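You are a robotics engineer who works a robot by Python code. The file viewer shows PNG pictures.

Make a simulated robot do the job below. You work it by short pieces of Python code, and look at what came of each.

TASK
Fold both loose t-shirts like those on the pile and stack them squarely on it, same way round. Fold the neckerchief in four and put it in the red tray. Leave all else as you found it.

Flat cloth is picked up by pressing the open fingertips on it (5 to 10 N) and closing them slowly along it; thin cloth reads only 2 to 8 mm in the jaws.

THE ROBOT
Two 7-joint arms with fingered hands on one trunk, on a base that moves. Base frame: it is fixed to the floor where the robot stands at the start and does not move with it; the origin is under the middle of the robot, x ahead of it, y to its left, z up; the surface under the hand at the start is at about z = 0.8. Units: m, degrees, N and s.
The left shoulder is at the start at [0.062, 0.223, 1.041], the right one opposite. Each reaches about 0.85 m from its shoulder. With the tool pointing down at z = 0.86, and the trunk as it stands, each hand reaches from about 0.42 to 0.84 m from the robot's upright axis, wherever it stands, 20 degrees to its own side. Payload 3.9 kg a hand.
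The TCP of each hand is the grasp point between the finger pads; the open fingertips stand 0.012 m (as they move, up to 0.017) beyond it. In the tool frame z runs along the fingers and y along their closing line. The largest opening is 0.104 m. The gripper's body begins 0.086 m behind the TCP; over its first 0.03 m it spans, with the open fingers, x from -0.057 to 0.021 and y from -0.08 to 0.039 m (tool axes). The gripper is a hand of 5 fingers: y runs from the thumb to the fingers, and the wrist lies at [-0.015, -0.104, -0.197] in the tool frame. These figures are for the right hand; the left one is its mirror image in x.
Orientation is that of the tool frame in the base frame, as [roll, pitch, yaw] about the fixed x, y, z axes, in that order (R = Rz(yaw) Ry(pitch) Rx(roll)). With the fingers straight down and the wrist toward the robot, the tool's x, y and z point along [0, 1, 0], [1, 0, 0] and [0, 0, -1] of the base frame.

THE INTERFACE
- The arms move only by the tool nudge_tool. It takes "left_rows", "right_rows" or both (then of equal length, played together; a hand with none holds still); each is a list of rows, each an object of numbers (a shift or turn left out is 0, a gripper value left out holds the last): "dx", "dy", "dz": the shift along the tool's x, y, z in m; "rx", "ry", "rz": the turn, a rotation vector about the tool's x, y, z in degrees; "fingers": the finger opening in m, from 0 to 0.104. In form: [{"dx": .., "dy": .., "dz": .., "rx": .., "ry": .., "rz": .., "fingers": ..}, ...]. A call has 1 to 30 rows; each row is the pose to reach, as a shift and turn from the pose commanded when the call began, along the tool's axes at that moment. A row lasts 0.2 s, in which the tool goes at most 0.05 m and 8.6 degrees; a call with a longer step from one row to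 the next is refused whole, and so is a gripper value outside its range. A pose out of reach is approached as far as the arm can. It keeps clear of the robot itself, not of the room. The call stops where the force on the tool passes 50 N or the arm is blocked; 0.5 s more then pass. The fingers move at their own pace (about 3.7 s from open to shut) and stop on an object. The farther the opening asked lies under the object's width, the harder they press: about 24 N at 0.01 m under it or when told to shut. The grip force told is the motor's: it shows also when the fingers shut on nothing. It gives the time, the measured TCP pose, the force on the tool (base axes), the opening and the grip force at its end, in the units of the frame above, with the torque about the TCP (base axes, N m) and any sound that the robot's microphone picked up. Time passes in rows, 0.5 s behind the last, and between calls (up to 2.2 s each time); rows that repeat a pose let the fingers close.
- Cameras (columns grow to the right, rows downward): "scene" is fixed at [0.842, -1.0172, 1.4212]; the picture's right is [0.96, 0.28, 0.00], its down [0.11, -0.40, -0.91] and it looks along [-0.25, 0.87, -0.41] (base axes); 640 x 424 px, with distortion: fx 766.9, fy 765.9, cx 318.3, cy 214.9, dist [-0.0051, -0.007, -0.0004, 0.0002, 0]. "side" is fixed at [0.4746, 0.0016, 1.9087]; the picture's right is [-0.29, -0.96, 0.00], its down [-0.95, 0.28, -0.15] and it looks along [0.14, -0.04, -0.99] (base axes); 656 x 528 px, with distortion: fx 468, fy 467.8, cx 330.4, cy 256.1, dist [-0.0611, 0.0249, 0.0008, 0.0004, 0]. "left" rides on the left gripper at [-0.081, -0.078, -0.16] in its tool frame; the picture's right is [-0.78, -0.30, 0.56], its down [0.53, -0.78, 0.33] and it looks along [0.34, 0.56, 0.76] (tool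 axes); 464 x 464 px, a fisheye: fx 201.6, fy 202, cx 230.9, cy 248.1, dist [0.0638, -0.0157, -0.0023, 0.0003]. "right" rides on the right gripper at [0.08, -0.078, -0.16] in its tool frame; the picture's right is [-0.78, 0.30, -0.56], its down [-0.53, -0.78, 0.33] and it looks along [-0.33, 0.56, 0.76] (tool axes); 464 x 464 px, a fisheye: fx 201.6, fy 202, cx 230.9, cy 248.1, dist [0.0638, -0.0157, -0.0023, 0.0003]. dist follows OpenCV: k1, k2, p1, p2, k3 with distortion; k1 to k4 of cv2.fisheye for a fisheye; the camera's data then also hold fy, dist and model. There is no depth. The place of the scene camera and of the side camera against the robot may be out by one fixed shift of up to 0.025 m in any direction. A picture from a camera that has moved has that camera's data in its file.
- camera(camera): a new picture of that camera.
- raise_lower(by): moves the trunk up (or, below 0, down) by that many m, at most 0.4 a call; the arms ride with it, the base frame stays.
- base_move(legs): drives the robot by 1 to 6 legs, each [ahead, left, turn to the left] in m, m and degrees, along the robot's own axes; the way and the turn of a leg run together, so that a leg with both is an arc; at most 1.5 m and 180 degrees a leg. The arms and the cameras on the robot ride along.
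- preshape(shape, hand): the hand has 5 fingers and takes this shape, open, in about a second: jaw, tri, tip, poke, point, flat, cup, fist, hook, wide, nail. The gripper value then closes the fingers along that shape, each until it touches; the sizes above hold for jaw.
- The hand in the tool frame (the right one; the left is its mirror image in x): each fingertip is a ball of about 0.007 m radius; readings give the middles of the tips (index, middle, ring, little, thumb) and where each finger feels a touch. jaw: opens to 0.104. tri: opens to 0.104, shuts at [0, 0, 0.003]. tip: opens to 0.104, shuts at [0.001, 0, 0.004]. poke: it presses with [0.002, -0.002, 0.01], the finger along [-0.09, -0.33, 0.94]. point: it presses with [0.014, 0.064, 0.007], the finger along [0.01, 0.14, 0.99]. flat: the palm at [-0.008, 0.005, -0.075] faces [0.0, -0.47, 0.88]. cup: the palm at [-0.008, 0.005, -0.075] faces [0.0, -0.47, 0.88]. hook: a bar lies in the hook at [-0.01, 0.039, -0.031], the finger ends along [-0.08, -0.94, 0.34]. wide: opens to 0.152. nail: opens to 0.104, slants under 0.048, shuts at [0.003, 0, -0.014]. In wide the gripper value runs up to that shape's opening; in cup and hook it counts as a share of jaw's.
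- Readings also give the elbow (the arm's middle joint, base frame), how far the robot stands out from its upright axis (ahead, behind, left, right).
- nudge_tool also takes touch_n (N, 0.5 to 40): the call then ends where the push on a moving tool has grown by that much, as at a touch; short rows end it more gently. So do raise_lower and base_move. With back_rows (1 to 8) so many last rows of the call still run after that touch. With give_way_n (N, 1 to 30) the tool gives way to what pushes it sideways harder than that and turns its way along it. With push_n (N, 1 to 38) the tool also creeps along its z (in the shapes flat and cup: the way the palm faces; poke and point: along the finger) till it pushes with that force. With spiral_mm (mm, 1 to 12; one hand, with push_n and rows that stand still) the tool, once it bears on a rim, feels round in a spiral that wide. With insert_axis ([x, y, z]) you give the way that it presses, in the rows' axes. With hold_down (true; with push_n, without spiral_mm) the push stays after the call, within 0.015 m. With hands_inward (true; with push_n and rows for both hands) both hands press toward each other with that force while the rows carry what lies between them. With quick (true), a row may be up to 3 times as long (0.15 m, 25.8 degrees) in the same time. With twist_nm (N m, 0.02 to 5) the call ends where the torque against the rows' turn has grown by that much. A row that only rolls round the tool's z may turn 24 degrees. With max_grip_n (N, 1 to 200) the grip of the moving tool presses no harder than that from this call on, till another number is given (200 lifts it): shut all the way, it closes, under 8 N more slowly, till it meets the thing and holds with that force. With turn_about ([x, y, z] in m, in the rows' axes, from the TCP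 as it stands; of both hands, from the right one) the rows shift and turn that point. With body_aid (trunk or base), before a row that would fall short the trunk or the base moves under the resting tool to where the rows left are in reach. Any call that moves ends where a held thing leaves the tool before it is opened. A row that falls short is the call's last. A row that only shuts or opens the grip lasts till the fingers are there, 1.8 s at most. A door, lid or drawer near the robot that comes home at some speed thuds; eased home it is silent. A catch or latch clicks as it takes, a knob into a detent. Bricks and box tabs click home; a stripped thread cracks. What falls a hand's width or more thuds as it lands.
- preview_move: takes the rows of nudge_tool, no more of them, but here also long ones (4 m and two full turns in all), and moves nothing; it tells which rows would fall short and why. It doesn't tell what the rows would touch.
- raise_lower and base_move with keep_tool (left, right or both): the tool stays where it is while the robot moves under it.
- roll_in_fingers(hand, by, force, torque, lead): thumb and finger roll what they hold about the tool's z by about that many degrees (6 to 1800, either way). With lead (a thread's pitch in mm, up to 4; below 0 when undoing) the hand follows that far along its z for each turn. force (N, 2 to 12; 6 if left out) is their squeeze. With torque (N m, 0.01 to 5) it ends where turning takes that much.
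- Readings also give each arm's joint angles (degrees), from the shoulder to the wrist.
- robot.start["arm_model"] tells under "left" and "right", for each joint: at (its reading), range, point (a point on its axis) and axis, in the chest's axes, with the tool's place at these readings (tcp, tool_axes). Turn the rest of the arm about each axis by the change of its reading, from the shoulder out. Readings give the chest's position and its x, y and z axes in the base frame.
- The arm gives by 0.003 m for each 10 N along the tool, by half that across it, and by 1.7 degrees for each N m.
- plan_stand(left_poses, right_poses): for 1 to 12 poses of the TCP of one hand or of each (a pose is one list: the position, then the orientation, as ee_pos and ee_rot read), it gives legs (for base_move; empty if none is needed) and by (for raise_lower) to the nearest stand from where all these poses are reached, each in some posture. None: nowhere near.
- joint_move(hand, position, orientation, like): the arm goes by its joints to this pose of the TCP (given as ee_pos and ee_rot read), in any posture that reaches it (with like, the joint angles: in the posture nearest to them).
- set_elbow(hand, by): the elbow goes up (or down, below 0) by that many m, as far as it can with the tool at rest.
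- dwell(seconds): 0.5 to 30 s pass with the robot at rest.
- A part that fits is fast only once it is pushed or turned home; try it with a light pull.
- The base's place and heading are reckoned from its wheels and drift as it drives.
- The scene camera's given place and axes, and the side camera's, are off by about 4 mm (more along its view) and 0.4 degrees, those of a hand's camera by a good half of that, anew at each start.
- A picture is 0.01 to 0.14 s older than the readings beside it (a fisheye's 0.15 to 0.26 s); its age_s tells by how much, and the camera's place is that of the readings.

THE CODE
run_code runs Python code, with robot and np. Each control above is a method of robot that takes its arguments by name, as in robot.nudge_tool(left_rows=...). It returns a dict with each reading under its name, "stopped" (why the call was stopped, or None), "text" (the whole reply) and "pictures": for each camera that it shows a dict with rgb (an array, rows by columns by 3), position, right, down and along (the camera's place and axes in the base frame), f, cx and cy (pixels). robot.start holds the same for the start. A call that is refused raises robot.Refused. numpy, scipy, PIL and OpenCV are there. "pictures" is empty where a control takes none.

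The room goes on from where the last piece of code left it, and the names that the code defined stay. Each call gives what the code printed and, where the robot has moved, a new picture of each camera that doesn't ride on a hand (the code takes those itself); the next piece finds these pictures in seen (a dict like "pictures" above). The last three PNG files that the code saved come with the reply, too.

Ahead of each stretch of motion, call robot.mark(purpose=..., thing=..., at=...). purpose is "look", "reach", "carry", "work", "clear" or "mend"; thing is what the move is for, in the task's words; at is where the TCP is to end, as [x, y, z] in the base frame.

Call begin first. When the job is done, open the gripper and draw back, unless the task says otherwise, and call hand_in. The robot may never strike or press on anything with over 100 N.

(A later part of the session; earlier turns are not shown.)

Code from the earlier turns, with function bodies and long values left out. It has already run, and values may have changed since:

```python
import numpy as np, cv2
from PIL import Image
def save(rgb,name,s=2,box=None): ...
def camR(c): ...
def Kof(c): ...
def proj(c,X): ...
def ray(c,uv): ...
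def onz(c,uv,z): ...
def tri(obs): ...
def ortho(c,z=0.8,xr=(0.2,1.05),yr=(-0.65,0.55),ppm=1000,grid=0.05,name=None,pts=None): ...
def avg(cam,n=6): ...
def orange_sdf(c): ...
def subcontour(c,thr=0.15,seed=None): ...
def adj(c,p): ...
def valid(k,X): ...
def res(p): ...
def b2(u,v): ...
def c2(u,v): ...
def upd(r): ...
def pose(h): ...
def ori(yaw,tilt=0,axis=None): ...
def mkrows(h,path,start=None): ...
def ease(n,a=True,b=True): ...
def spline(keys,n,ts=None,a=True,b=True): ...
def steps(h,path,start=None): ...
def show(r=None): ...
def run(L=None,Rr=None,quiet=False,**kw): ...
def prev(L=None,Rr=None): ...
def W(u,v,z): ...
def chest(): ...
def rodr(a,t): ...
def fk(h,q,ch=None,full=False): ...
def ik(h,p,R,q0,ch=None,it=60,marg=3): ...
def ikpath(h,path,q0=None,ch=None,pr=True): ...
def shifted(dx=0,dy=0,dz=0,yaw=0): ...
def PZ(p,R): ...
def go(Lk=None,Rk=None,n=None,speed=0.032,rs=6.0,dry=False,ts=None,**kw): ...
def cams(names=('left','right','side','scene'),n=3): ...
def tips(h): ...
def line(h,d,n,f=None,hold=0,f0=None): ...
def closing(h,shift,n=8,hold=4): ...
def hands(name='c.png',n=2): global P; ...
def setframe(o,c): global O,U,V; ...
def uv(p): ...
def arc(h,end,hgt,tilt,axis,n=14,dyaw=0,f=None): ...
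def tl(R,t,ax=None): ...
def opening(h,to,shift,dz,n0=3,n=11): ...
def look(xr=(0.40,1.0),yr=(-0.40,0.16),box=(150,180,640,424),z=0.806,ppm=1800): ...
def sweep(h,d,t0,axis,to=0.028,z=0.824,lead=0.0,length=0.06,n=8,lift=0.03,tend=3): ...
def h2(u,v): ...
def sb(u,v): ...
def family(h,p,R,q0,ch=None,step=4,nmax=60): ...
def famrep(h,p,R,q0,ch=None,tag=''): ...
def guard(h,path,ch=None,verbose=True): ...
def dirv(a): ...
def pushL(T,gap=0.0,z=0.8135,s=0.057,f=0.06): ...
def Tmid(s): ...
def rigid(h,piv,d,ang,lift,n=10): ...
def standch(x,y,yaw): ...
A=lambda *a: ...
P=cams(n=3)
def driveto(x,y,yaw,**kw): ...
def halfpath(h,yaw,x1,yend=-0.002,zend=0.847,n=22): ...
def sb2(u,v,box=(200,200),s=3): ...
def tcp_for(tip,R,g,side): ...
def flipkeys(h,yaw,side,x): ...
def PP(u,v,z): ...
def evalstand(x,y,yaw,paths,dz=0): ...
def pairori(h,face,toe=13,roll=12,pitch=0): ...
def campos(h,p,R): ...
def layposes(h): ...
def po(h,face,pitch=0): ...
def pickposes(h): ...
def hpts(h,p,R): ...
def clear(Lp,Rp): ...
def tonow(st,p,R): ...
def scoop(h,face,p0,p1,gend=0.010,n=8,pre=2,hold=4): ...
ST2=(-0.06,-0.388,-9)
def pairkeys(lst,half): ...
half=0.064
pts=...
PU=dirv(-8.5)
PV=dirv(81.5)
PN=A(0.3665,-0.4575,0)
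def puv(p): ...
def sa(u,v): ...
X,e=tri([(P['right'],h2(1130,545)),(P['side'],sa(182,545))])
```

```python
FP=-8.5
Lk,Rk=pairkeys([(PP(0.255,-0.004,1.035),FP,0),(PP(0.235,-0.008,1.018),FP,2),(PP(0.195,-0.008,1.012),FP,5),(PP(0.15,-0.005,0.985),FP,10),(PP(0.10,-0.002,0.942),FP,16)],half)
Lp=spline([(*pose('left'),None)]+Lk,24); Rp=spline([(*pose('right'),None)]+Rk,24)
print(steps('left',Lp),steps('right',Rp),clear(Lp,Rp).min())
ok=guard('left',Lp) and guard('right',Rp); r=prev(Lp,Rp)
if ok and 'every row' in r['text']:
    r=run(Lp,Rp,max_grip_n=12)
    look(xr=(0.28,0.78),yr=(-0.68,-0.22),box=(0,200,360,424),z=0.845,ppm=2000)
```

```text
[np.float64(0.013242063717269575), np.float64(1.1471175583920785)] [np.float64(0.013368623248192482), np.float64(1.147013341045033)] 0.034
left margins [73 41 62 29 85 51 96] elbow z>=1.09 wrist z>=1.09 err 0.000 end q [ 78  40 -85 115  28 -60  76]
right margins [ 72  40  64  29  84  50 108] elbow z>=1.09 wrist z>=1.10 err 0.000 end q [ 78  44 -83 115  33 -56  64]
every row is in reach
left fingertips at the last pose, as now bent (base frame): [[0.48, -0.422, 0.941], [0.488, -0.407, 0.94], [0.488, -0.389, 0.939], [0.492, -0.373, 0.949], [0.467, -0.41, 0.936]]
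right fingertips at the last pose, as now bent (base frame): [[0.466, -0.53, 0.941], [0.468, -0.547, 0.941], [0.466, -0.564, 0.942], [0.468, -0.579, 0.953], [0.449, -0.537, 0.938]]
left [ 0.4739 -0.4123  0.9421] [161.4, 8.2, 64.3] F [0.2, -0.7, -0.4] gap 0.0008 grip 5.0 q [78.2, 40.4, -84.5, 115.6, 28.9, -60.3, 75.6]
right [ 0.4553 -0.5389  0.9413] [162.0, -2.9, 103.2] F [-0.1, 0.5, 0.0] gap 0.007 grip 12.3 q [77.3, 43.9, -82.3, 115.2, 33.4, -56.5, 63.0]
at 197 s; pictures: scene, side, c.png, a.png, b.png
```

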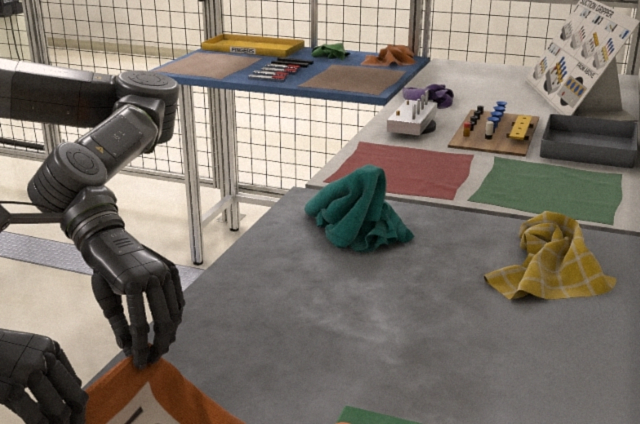

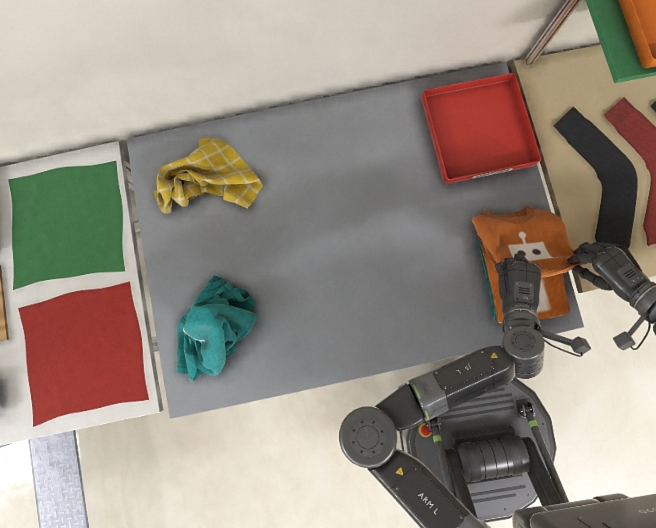

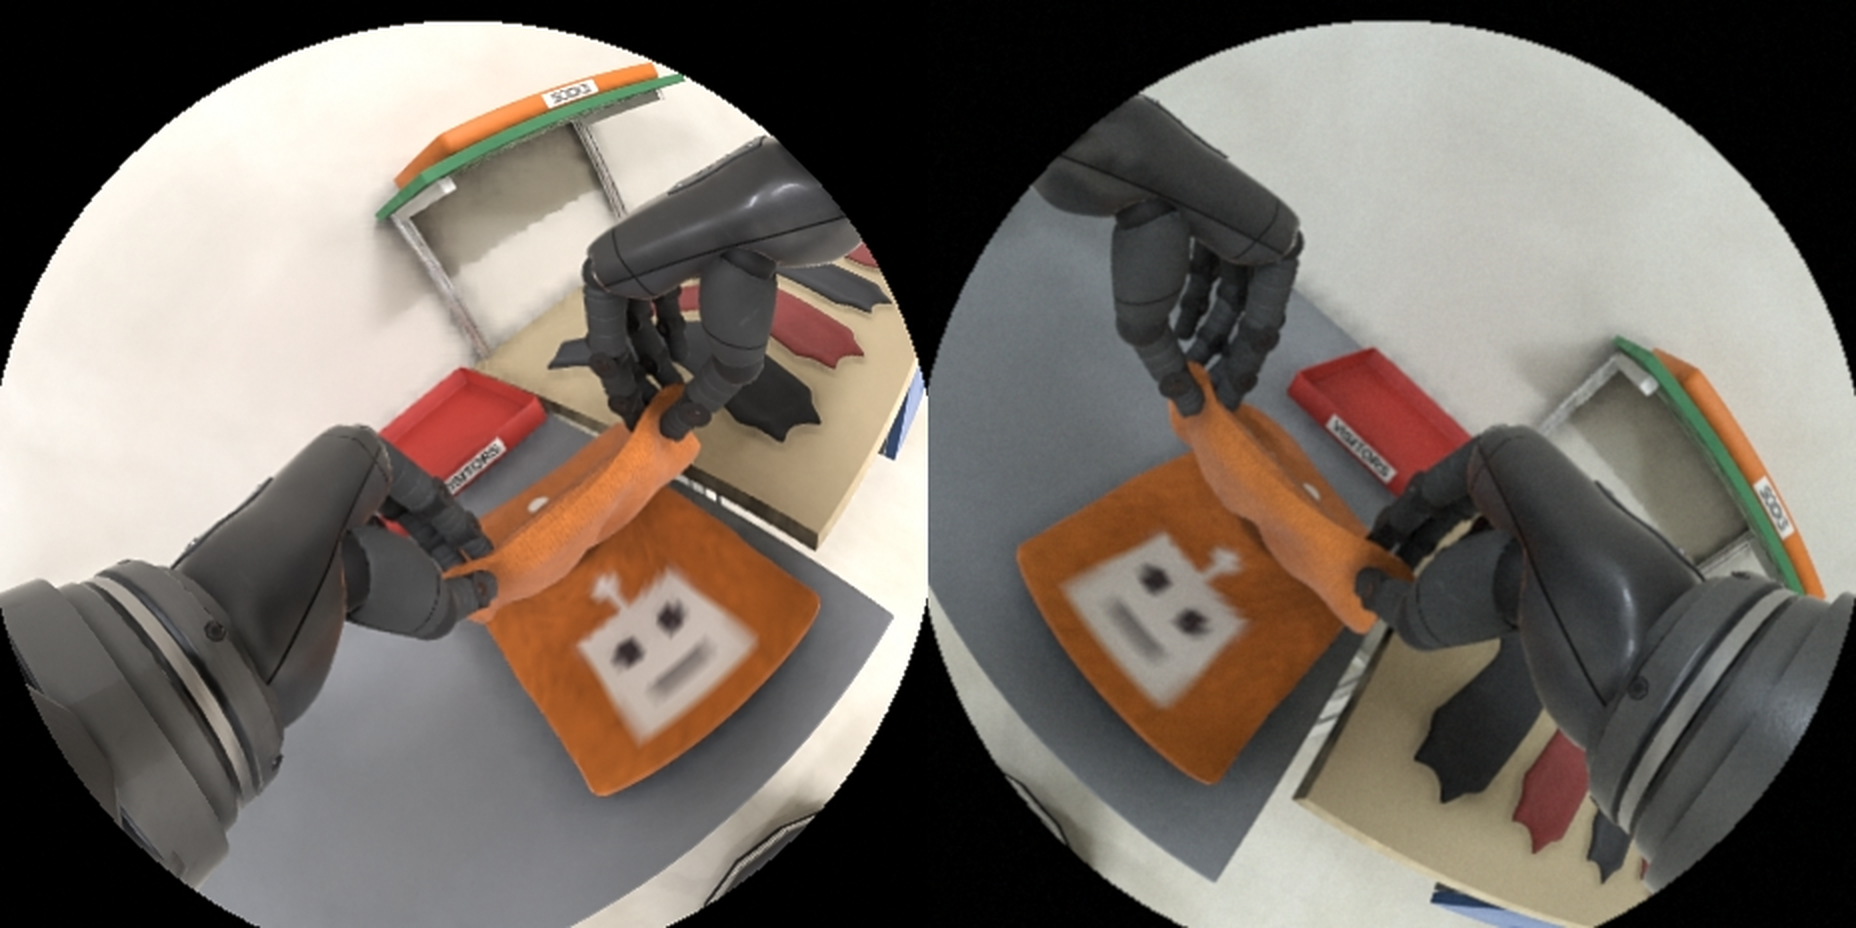

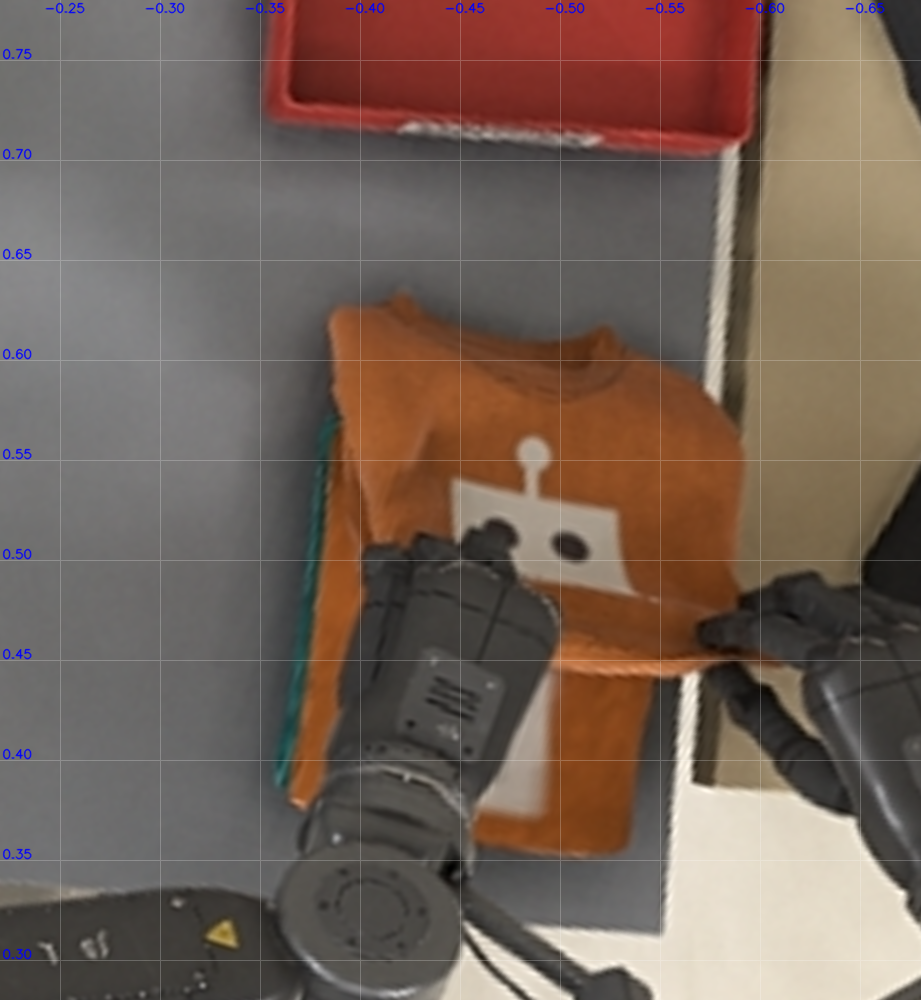

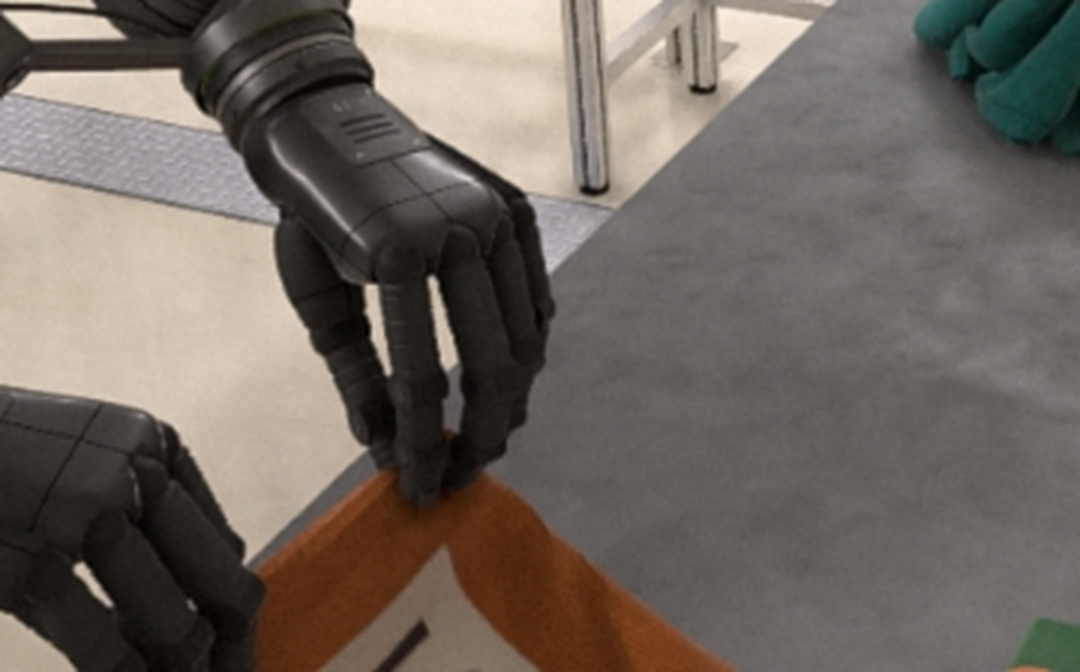

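```python
Lk,Rk=pairkeys([(PP(0.065,-0.010,0.925),FP,20),(PP(0.035,-0.008,0.893),FP,25),(PP(0.018,-0.001,0.866),FP,28)],half)
Lp=spline([(*pose('left'),None)]+Lk,14); Rp=spline([(*pose('right'),None)]+Rk,14)
print(steps('left',Lp),steps('right',Rp),clear(Lp,Rp).min())
ok=guard('left',Lp) and guard('right',Rp); r=prev(Lp,Rp)
if ok and 'every row' in r['text']:
    r=run(Lp,Rp,max_grip_n=12)
    look(xr=(0.28,0.78),yr=(-0.68,-0.22),box=(0,200,360,424),z=0.85,ppm=2000)
```

```text
[np.float64(0.010399899857475577), np.float64(1.1482774194750929)] [np.float64(0.010422069365455531), np.float64(1.14774669766018)] 0.034
left margins [ 92  63  55  16 136  48  82] elbow z>=1.02 wrist z>=0.98 err 0.000 end q [ 59  44 -92 128 -12 -66  90]
right margins [ 93  67  60  15 131  54  94] elbow z>=1.02 wrist z>=0.99 err 0.000 end q [ 56  47 -87 128  -9 -61  78]
every row is in reach
left fingertips at the last pose, as now bent (base frame): [[0.4, -0.408, 0.866], [0.408, -0.393, 0.866], [0.408, -0.375, 0.864], [0.41, -0.358, 0.875], [0.389, -0.396, 0.858]]
right fingertips at the last pose, as now bent (base frame): [[0.385, -0.516, 0.868], [0.388, -0.533, 0.868], [0.386, -0.55, 0.869], [0.385, -0.565, 0.881], [0.37, -0.523, 0.86]]
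left [ 0.3945 -0.3978  0.8659] [149.5, 4.4, 62.8] F [0.3, -1.1, 0.5] gap 0.0008 grip 5.1 q [59.6, 43.6, -92.3, 127.7, -12.4, -66.4, 90.0]
right [ 0.3752 -0.5248  0.8661] [150.5, 1.6, 103.1] F [0.0, 0.4, 0.7] gap 0.007 grip 12.1 q [55.8, 47.5, -86.5, 128.6, -9.4, -61.0, 78.3]
at 201 s; pictures: scene, side, c.png, a.png, b.png
```

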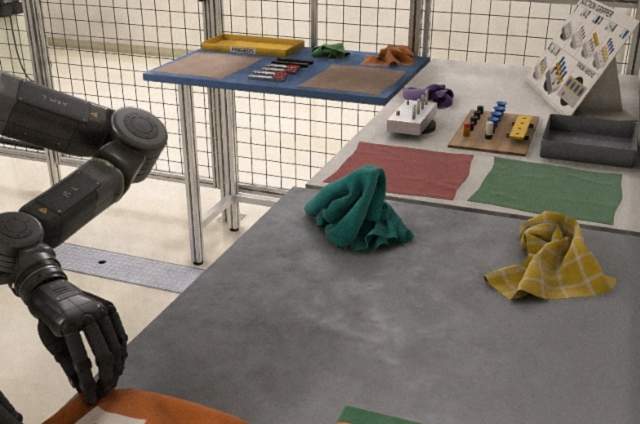

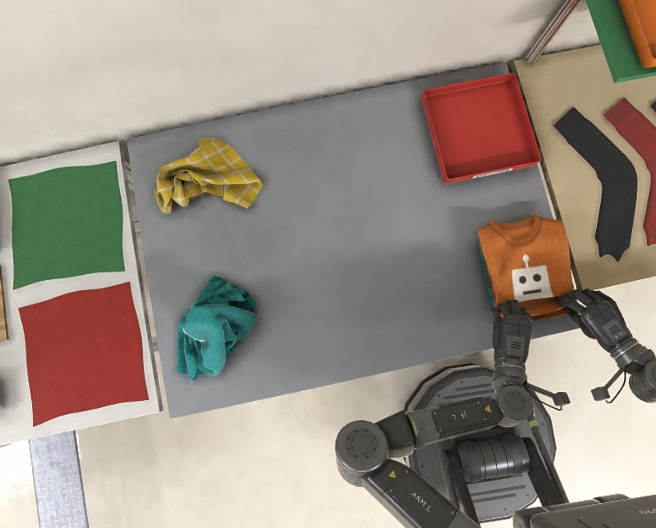

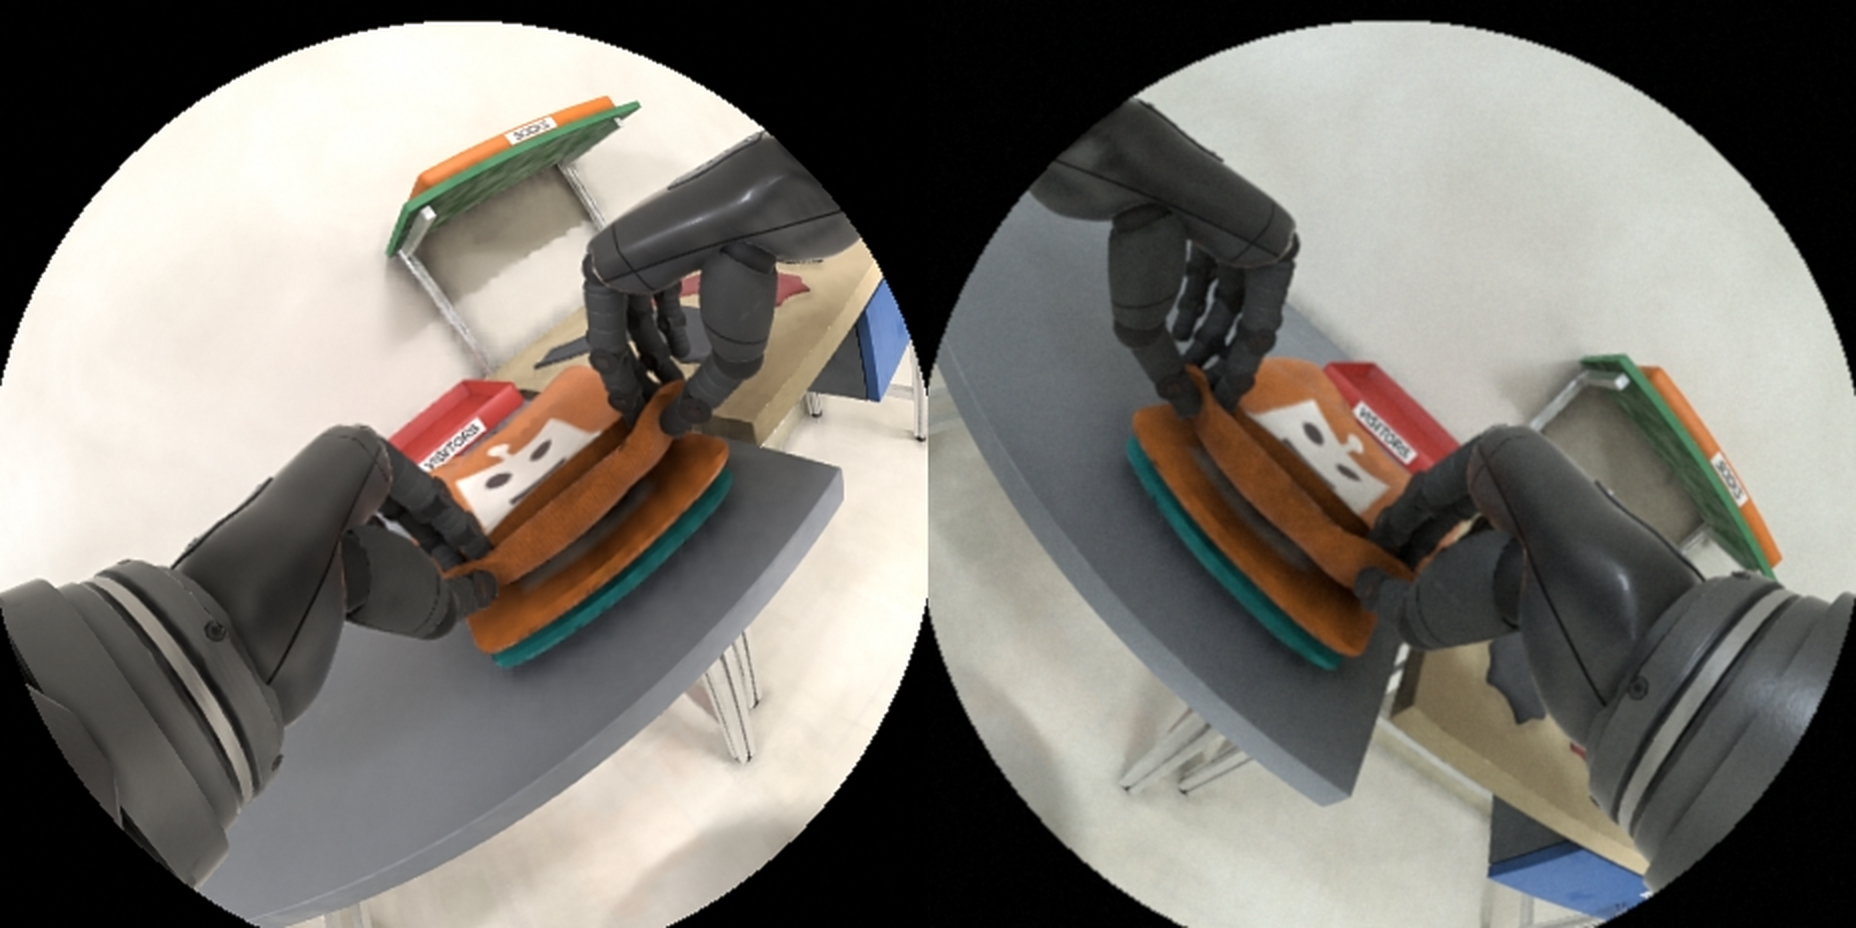

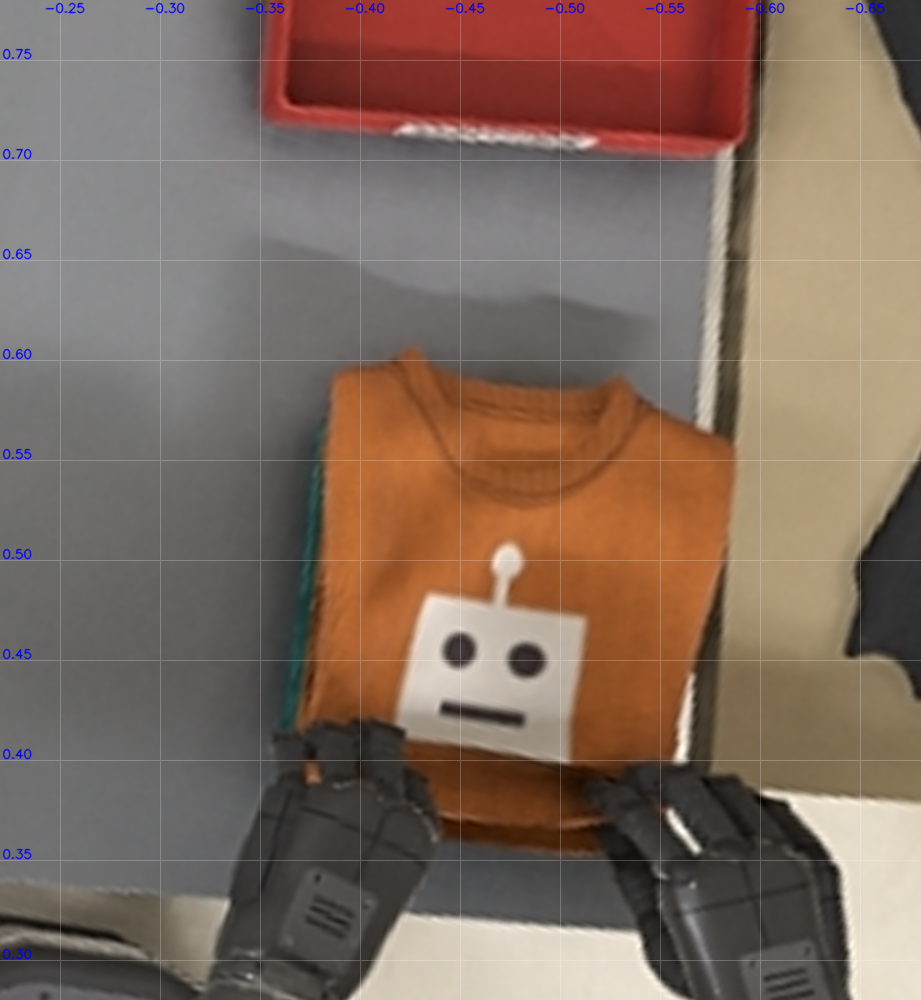

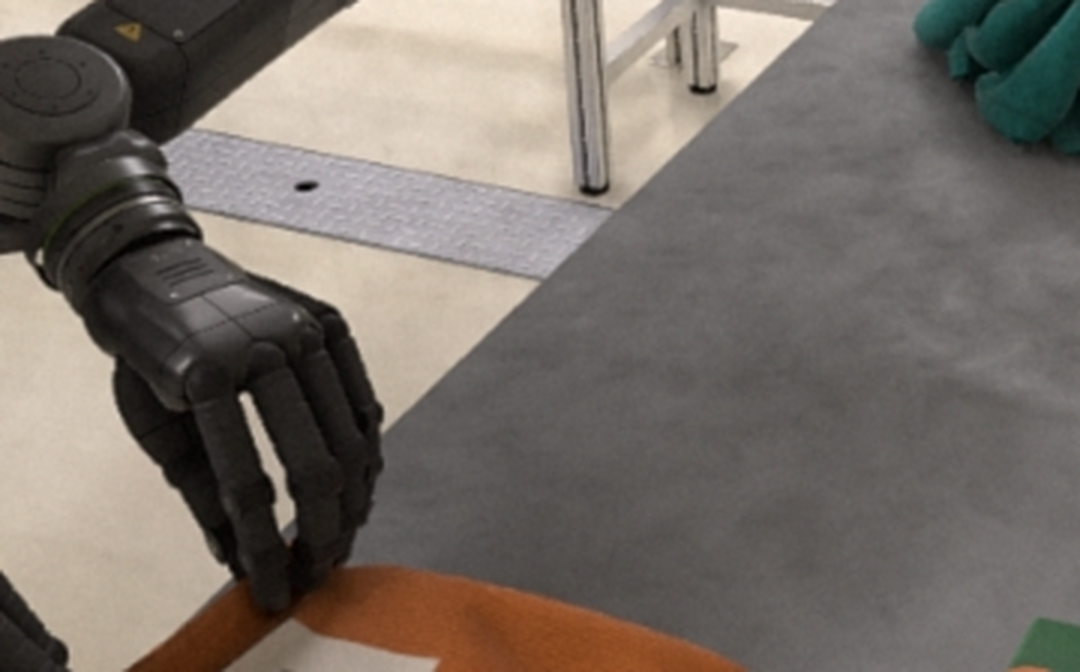

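```python
def so(u,v,xr=(0.28,0.78),yr=(-0.68,-0.22),ppm=2000,z=0.85):
    "ortho picture pixel -> side camera pixel"
    return proj(P['side'],A(xr[1]-v/ppm,yr[1]-u/ppm,z))[0]
for k_,(a,b_,c_) in {'ant':((502,453),(1353,443),(507,561)),'eyeL':((496,481),(1313,433),(459,650)),'eyeR':((541,451),(1349,471),(526,660)),'prFL':((455,481),(1312,399),(429,595)),'prFR':((551,419),(1389,487),(586,617))}.items():
    X,e=tri([(P['left'],h2(*a)),(P['right'],h2(*b_)),(P['side'],so(*c_))]); print(k_,puv(X),e)
save(P['left']['rgb'],'a.png',6,(200,165,380,345)); save(P['right']['rgb'],'c.png',6,(85,165,275,345)); save(P['side']['rgb'],'b.png',8,(465,200,590,330))
```

```text
ant [0.133 0.005 0.858] [array([-1.2,  0.8]), array([-0.1,  0.6]), array([ 0.8, -0.1])]
eyeL [0.087 0.024 0.862] [array([0.3, 1.3]), array([-0.5, -1. ]), array([ 1. , -0.5])]
eyeR [ 0.086 -0.011  0.86 ] [array([-0.4,  1. ]), array([-0.8, -0.4]), array([ 1.1, -0.3])]
prFL [0.111 0.045 0.87 ] [array([-0.2,  1.9]), array([ 0.2, -0.6]), array([ 1.1, -0.4])]
prFR [ 0.112 -0.036  0.863] [array([0., 1.]), array([-0.5, -0.7]), array([ 1. , -0.3])]
at 201 s; pictures: a.png, c.png, b.png
```

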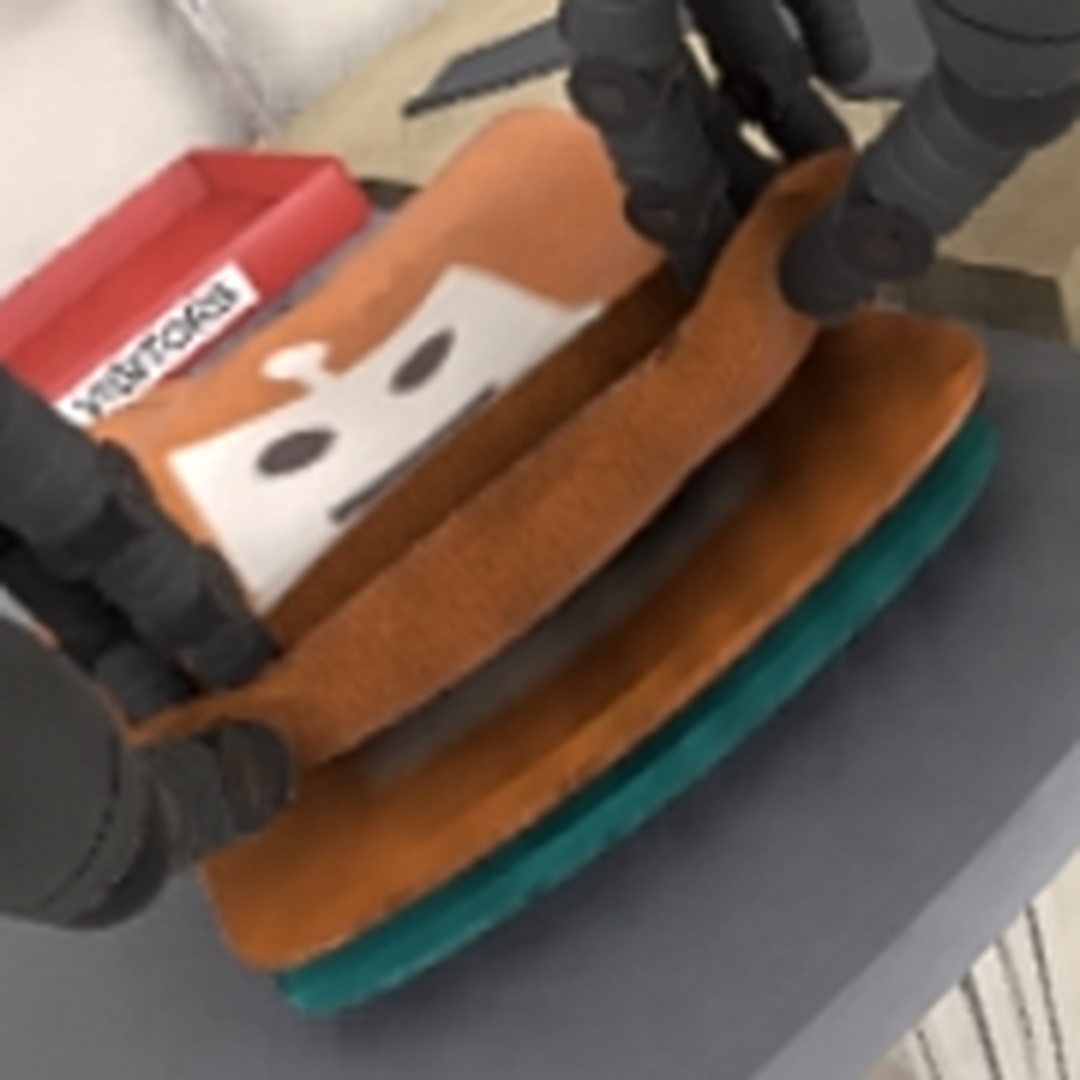

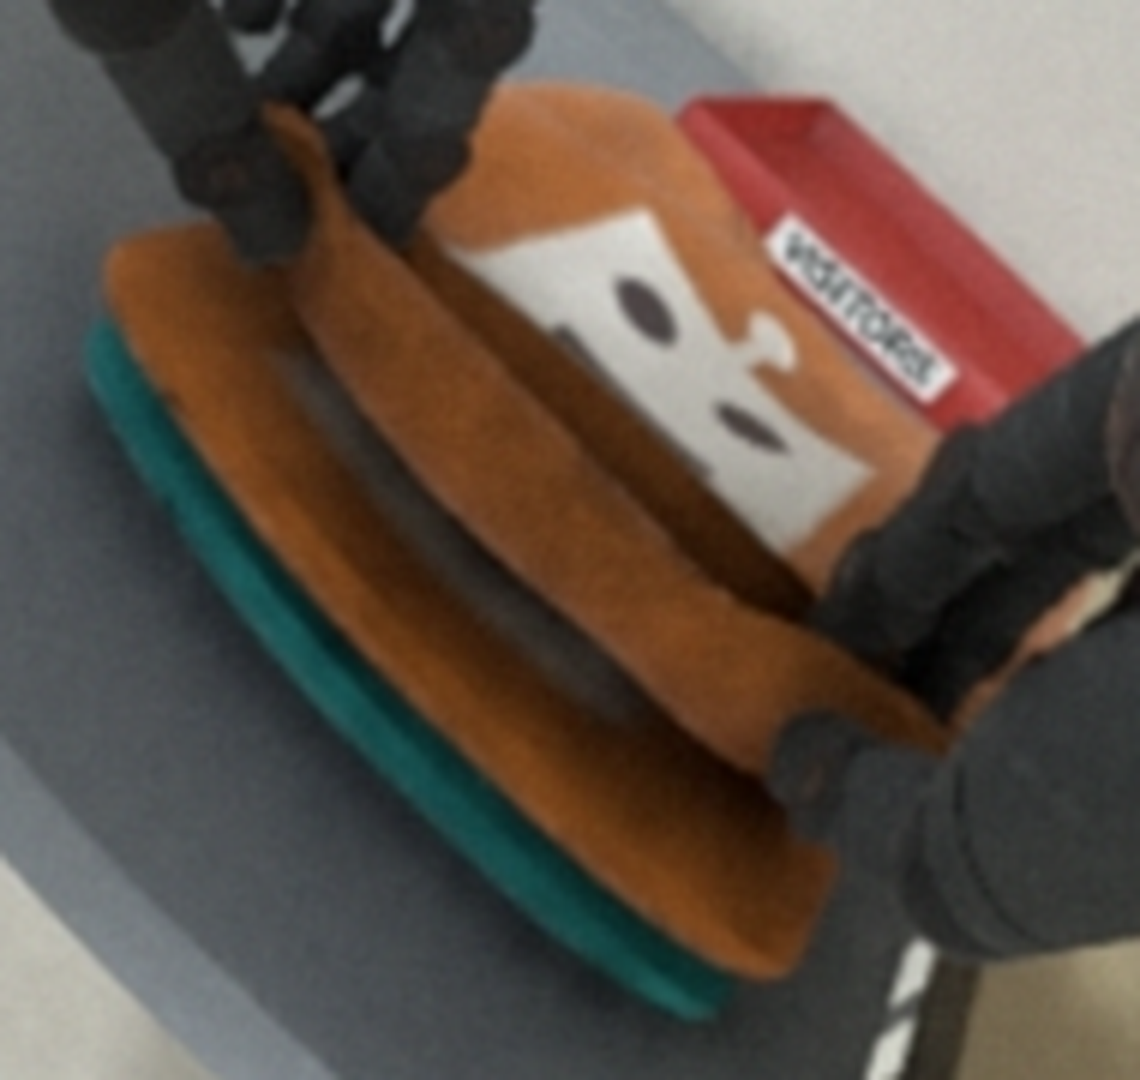

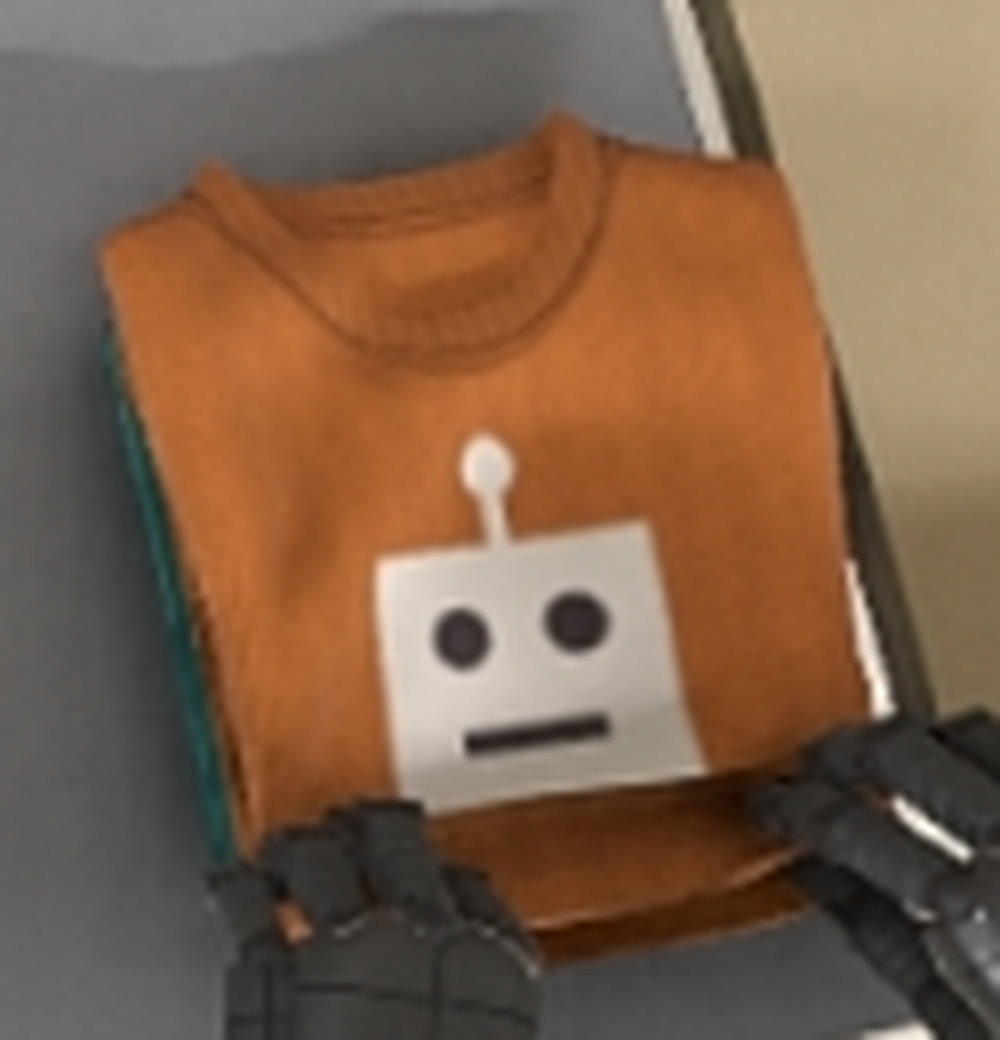

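```python
Lk,Rk=pairkeys([(PP(0.002,-0.001,0.864),FP,28)],half)
Lp=spline([(*pose('left'),None)]+Lk,5); Rp=spline([(*pose('right'),None)]+Rk,5)
ok=guard('left',Lp) and guard('right',Rp); r=prev(Lp,Rp)
if ok and 'every row' in r['text']:
    r=run(Lp,Rp,max_grip_n=12)
    hands()
    ortho(P['side'],z=0.86,xr=(0.28,0.78),yr=(-0.68,-0.22),ppm=2000,grid=0.05,name='b.png')
    Image.fromarray(np.hstack([P['left']['rgb'][165:345,200:380],P['right']['rgb'][165:345,85:275]])).resize((370*5,900),Image.LANCZOS).save('a.png')
```

```text
left margins [111  67  54  14 150  47  82] elbow z>=1.01 wrist z>=0.98 err 0.000 end q [ 58  44 -93 130 -14 -68  90]
right margins [114  70  60  13 153  52  94] elbow z>=1.01 wrist z>=0.99 err 0.000 end q [ 55  48 -87 131 -11 -63  78]
every row is in reach
left fingertips at the last pose, as now bent (base frame): [[0.383, -0.405, 0.864], [0.391, -0.39, 0.864], [0.391, -0.372, 0.862], [0.393, -0.356, 0.873], [0.372, -0.394, 0.856]]
right fingertips at the last pose, as now bent (base frame): [[0.37, -0.513, 0.866], [0.371, -0.53, 0.866], [0.37, -0.547, 0.867], [0.369, -0.562, 0.879], [0.354, -0.52, 0.86]]
left [ 0.3775 -0.3957  0.8634] [149.5, 4.4, 63.3] F [0.7, -0.8, 1.1] gap 0.0008 grip 5.6 q [57.6, 43.5, -92.8, 130.2, -14.6, -69.4, 90.1]
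right [ 0.359  -0.5224  0.8635] [150.6, 2.1, 103.6] F [-0.1, 0.2, 0.1] gap 0.007 grip 12.2 q [55.4, 48.2, -88.5, 130.9, -11.5, -62.6, 79.1]
at 203 s; pictures: scene, side, c.png, b.png, a.png
```

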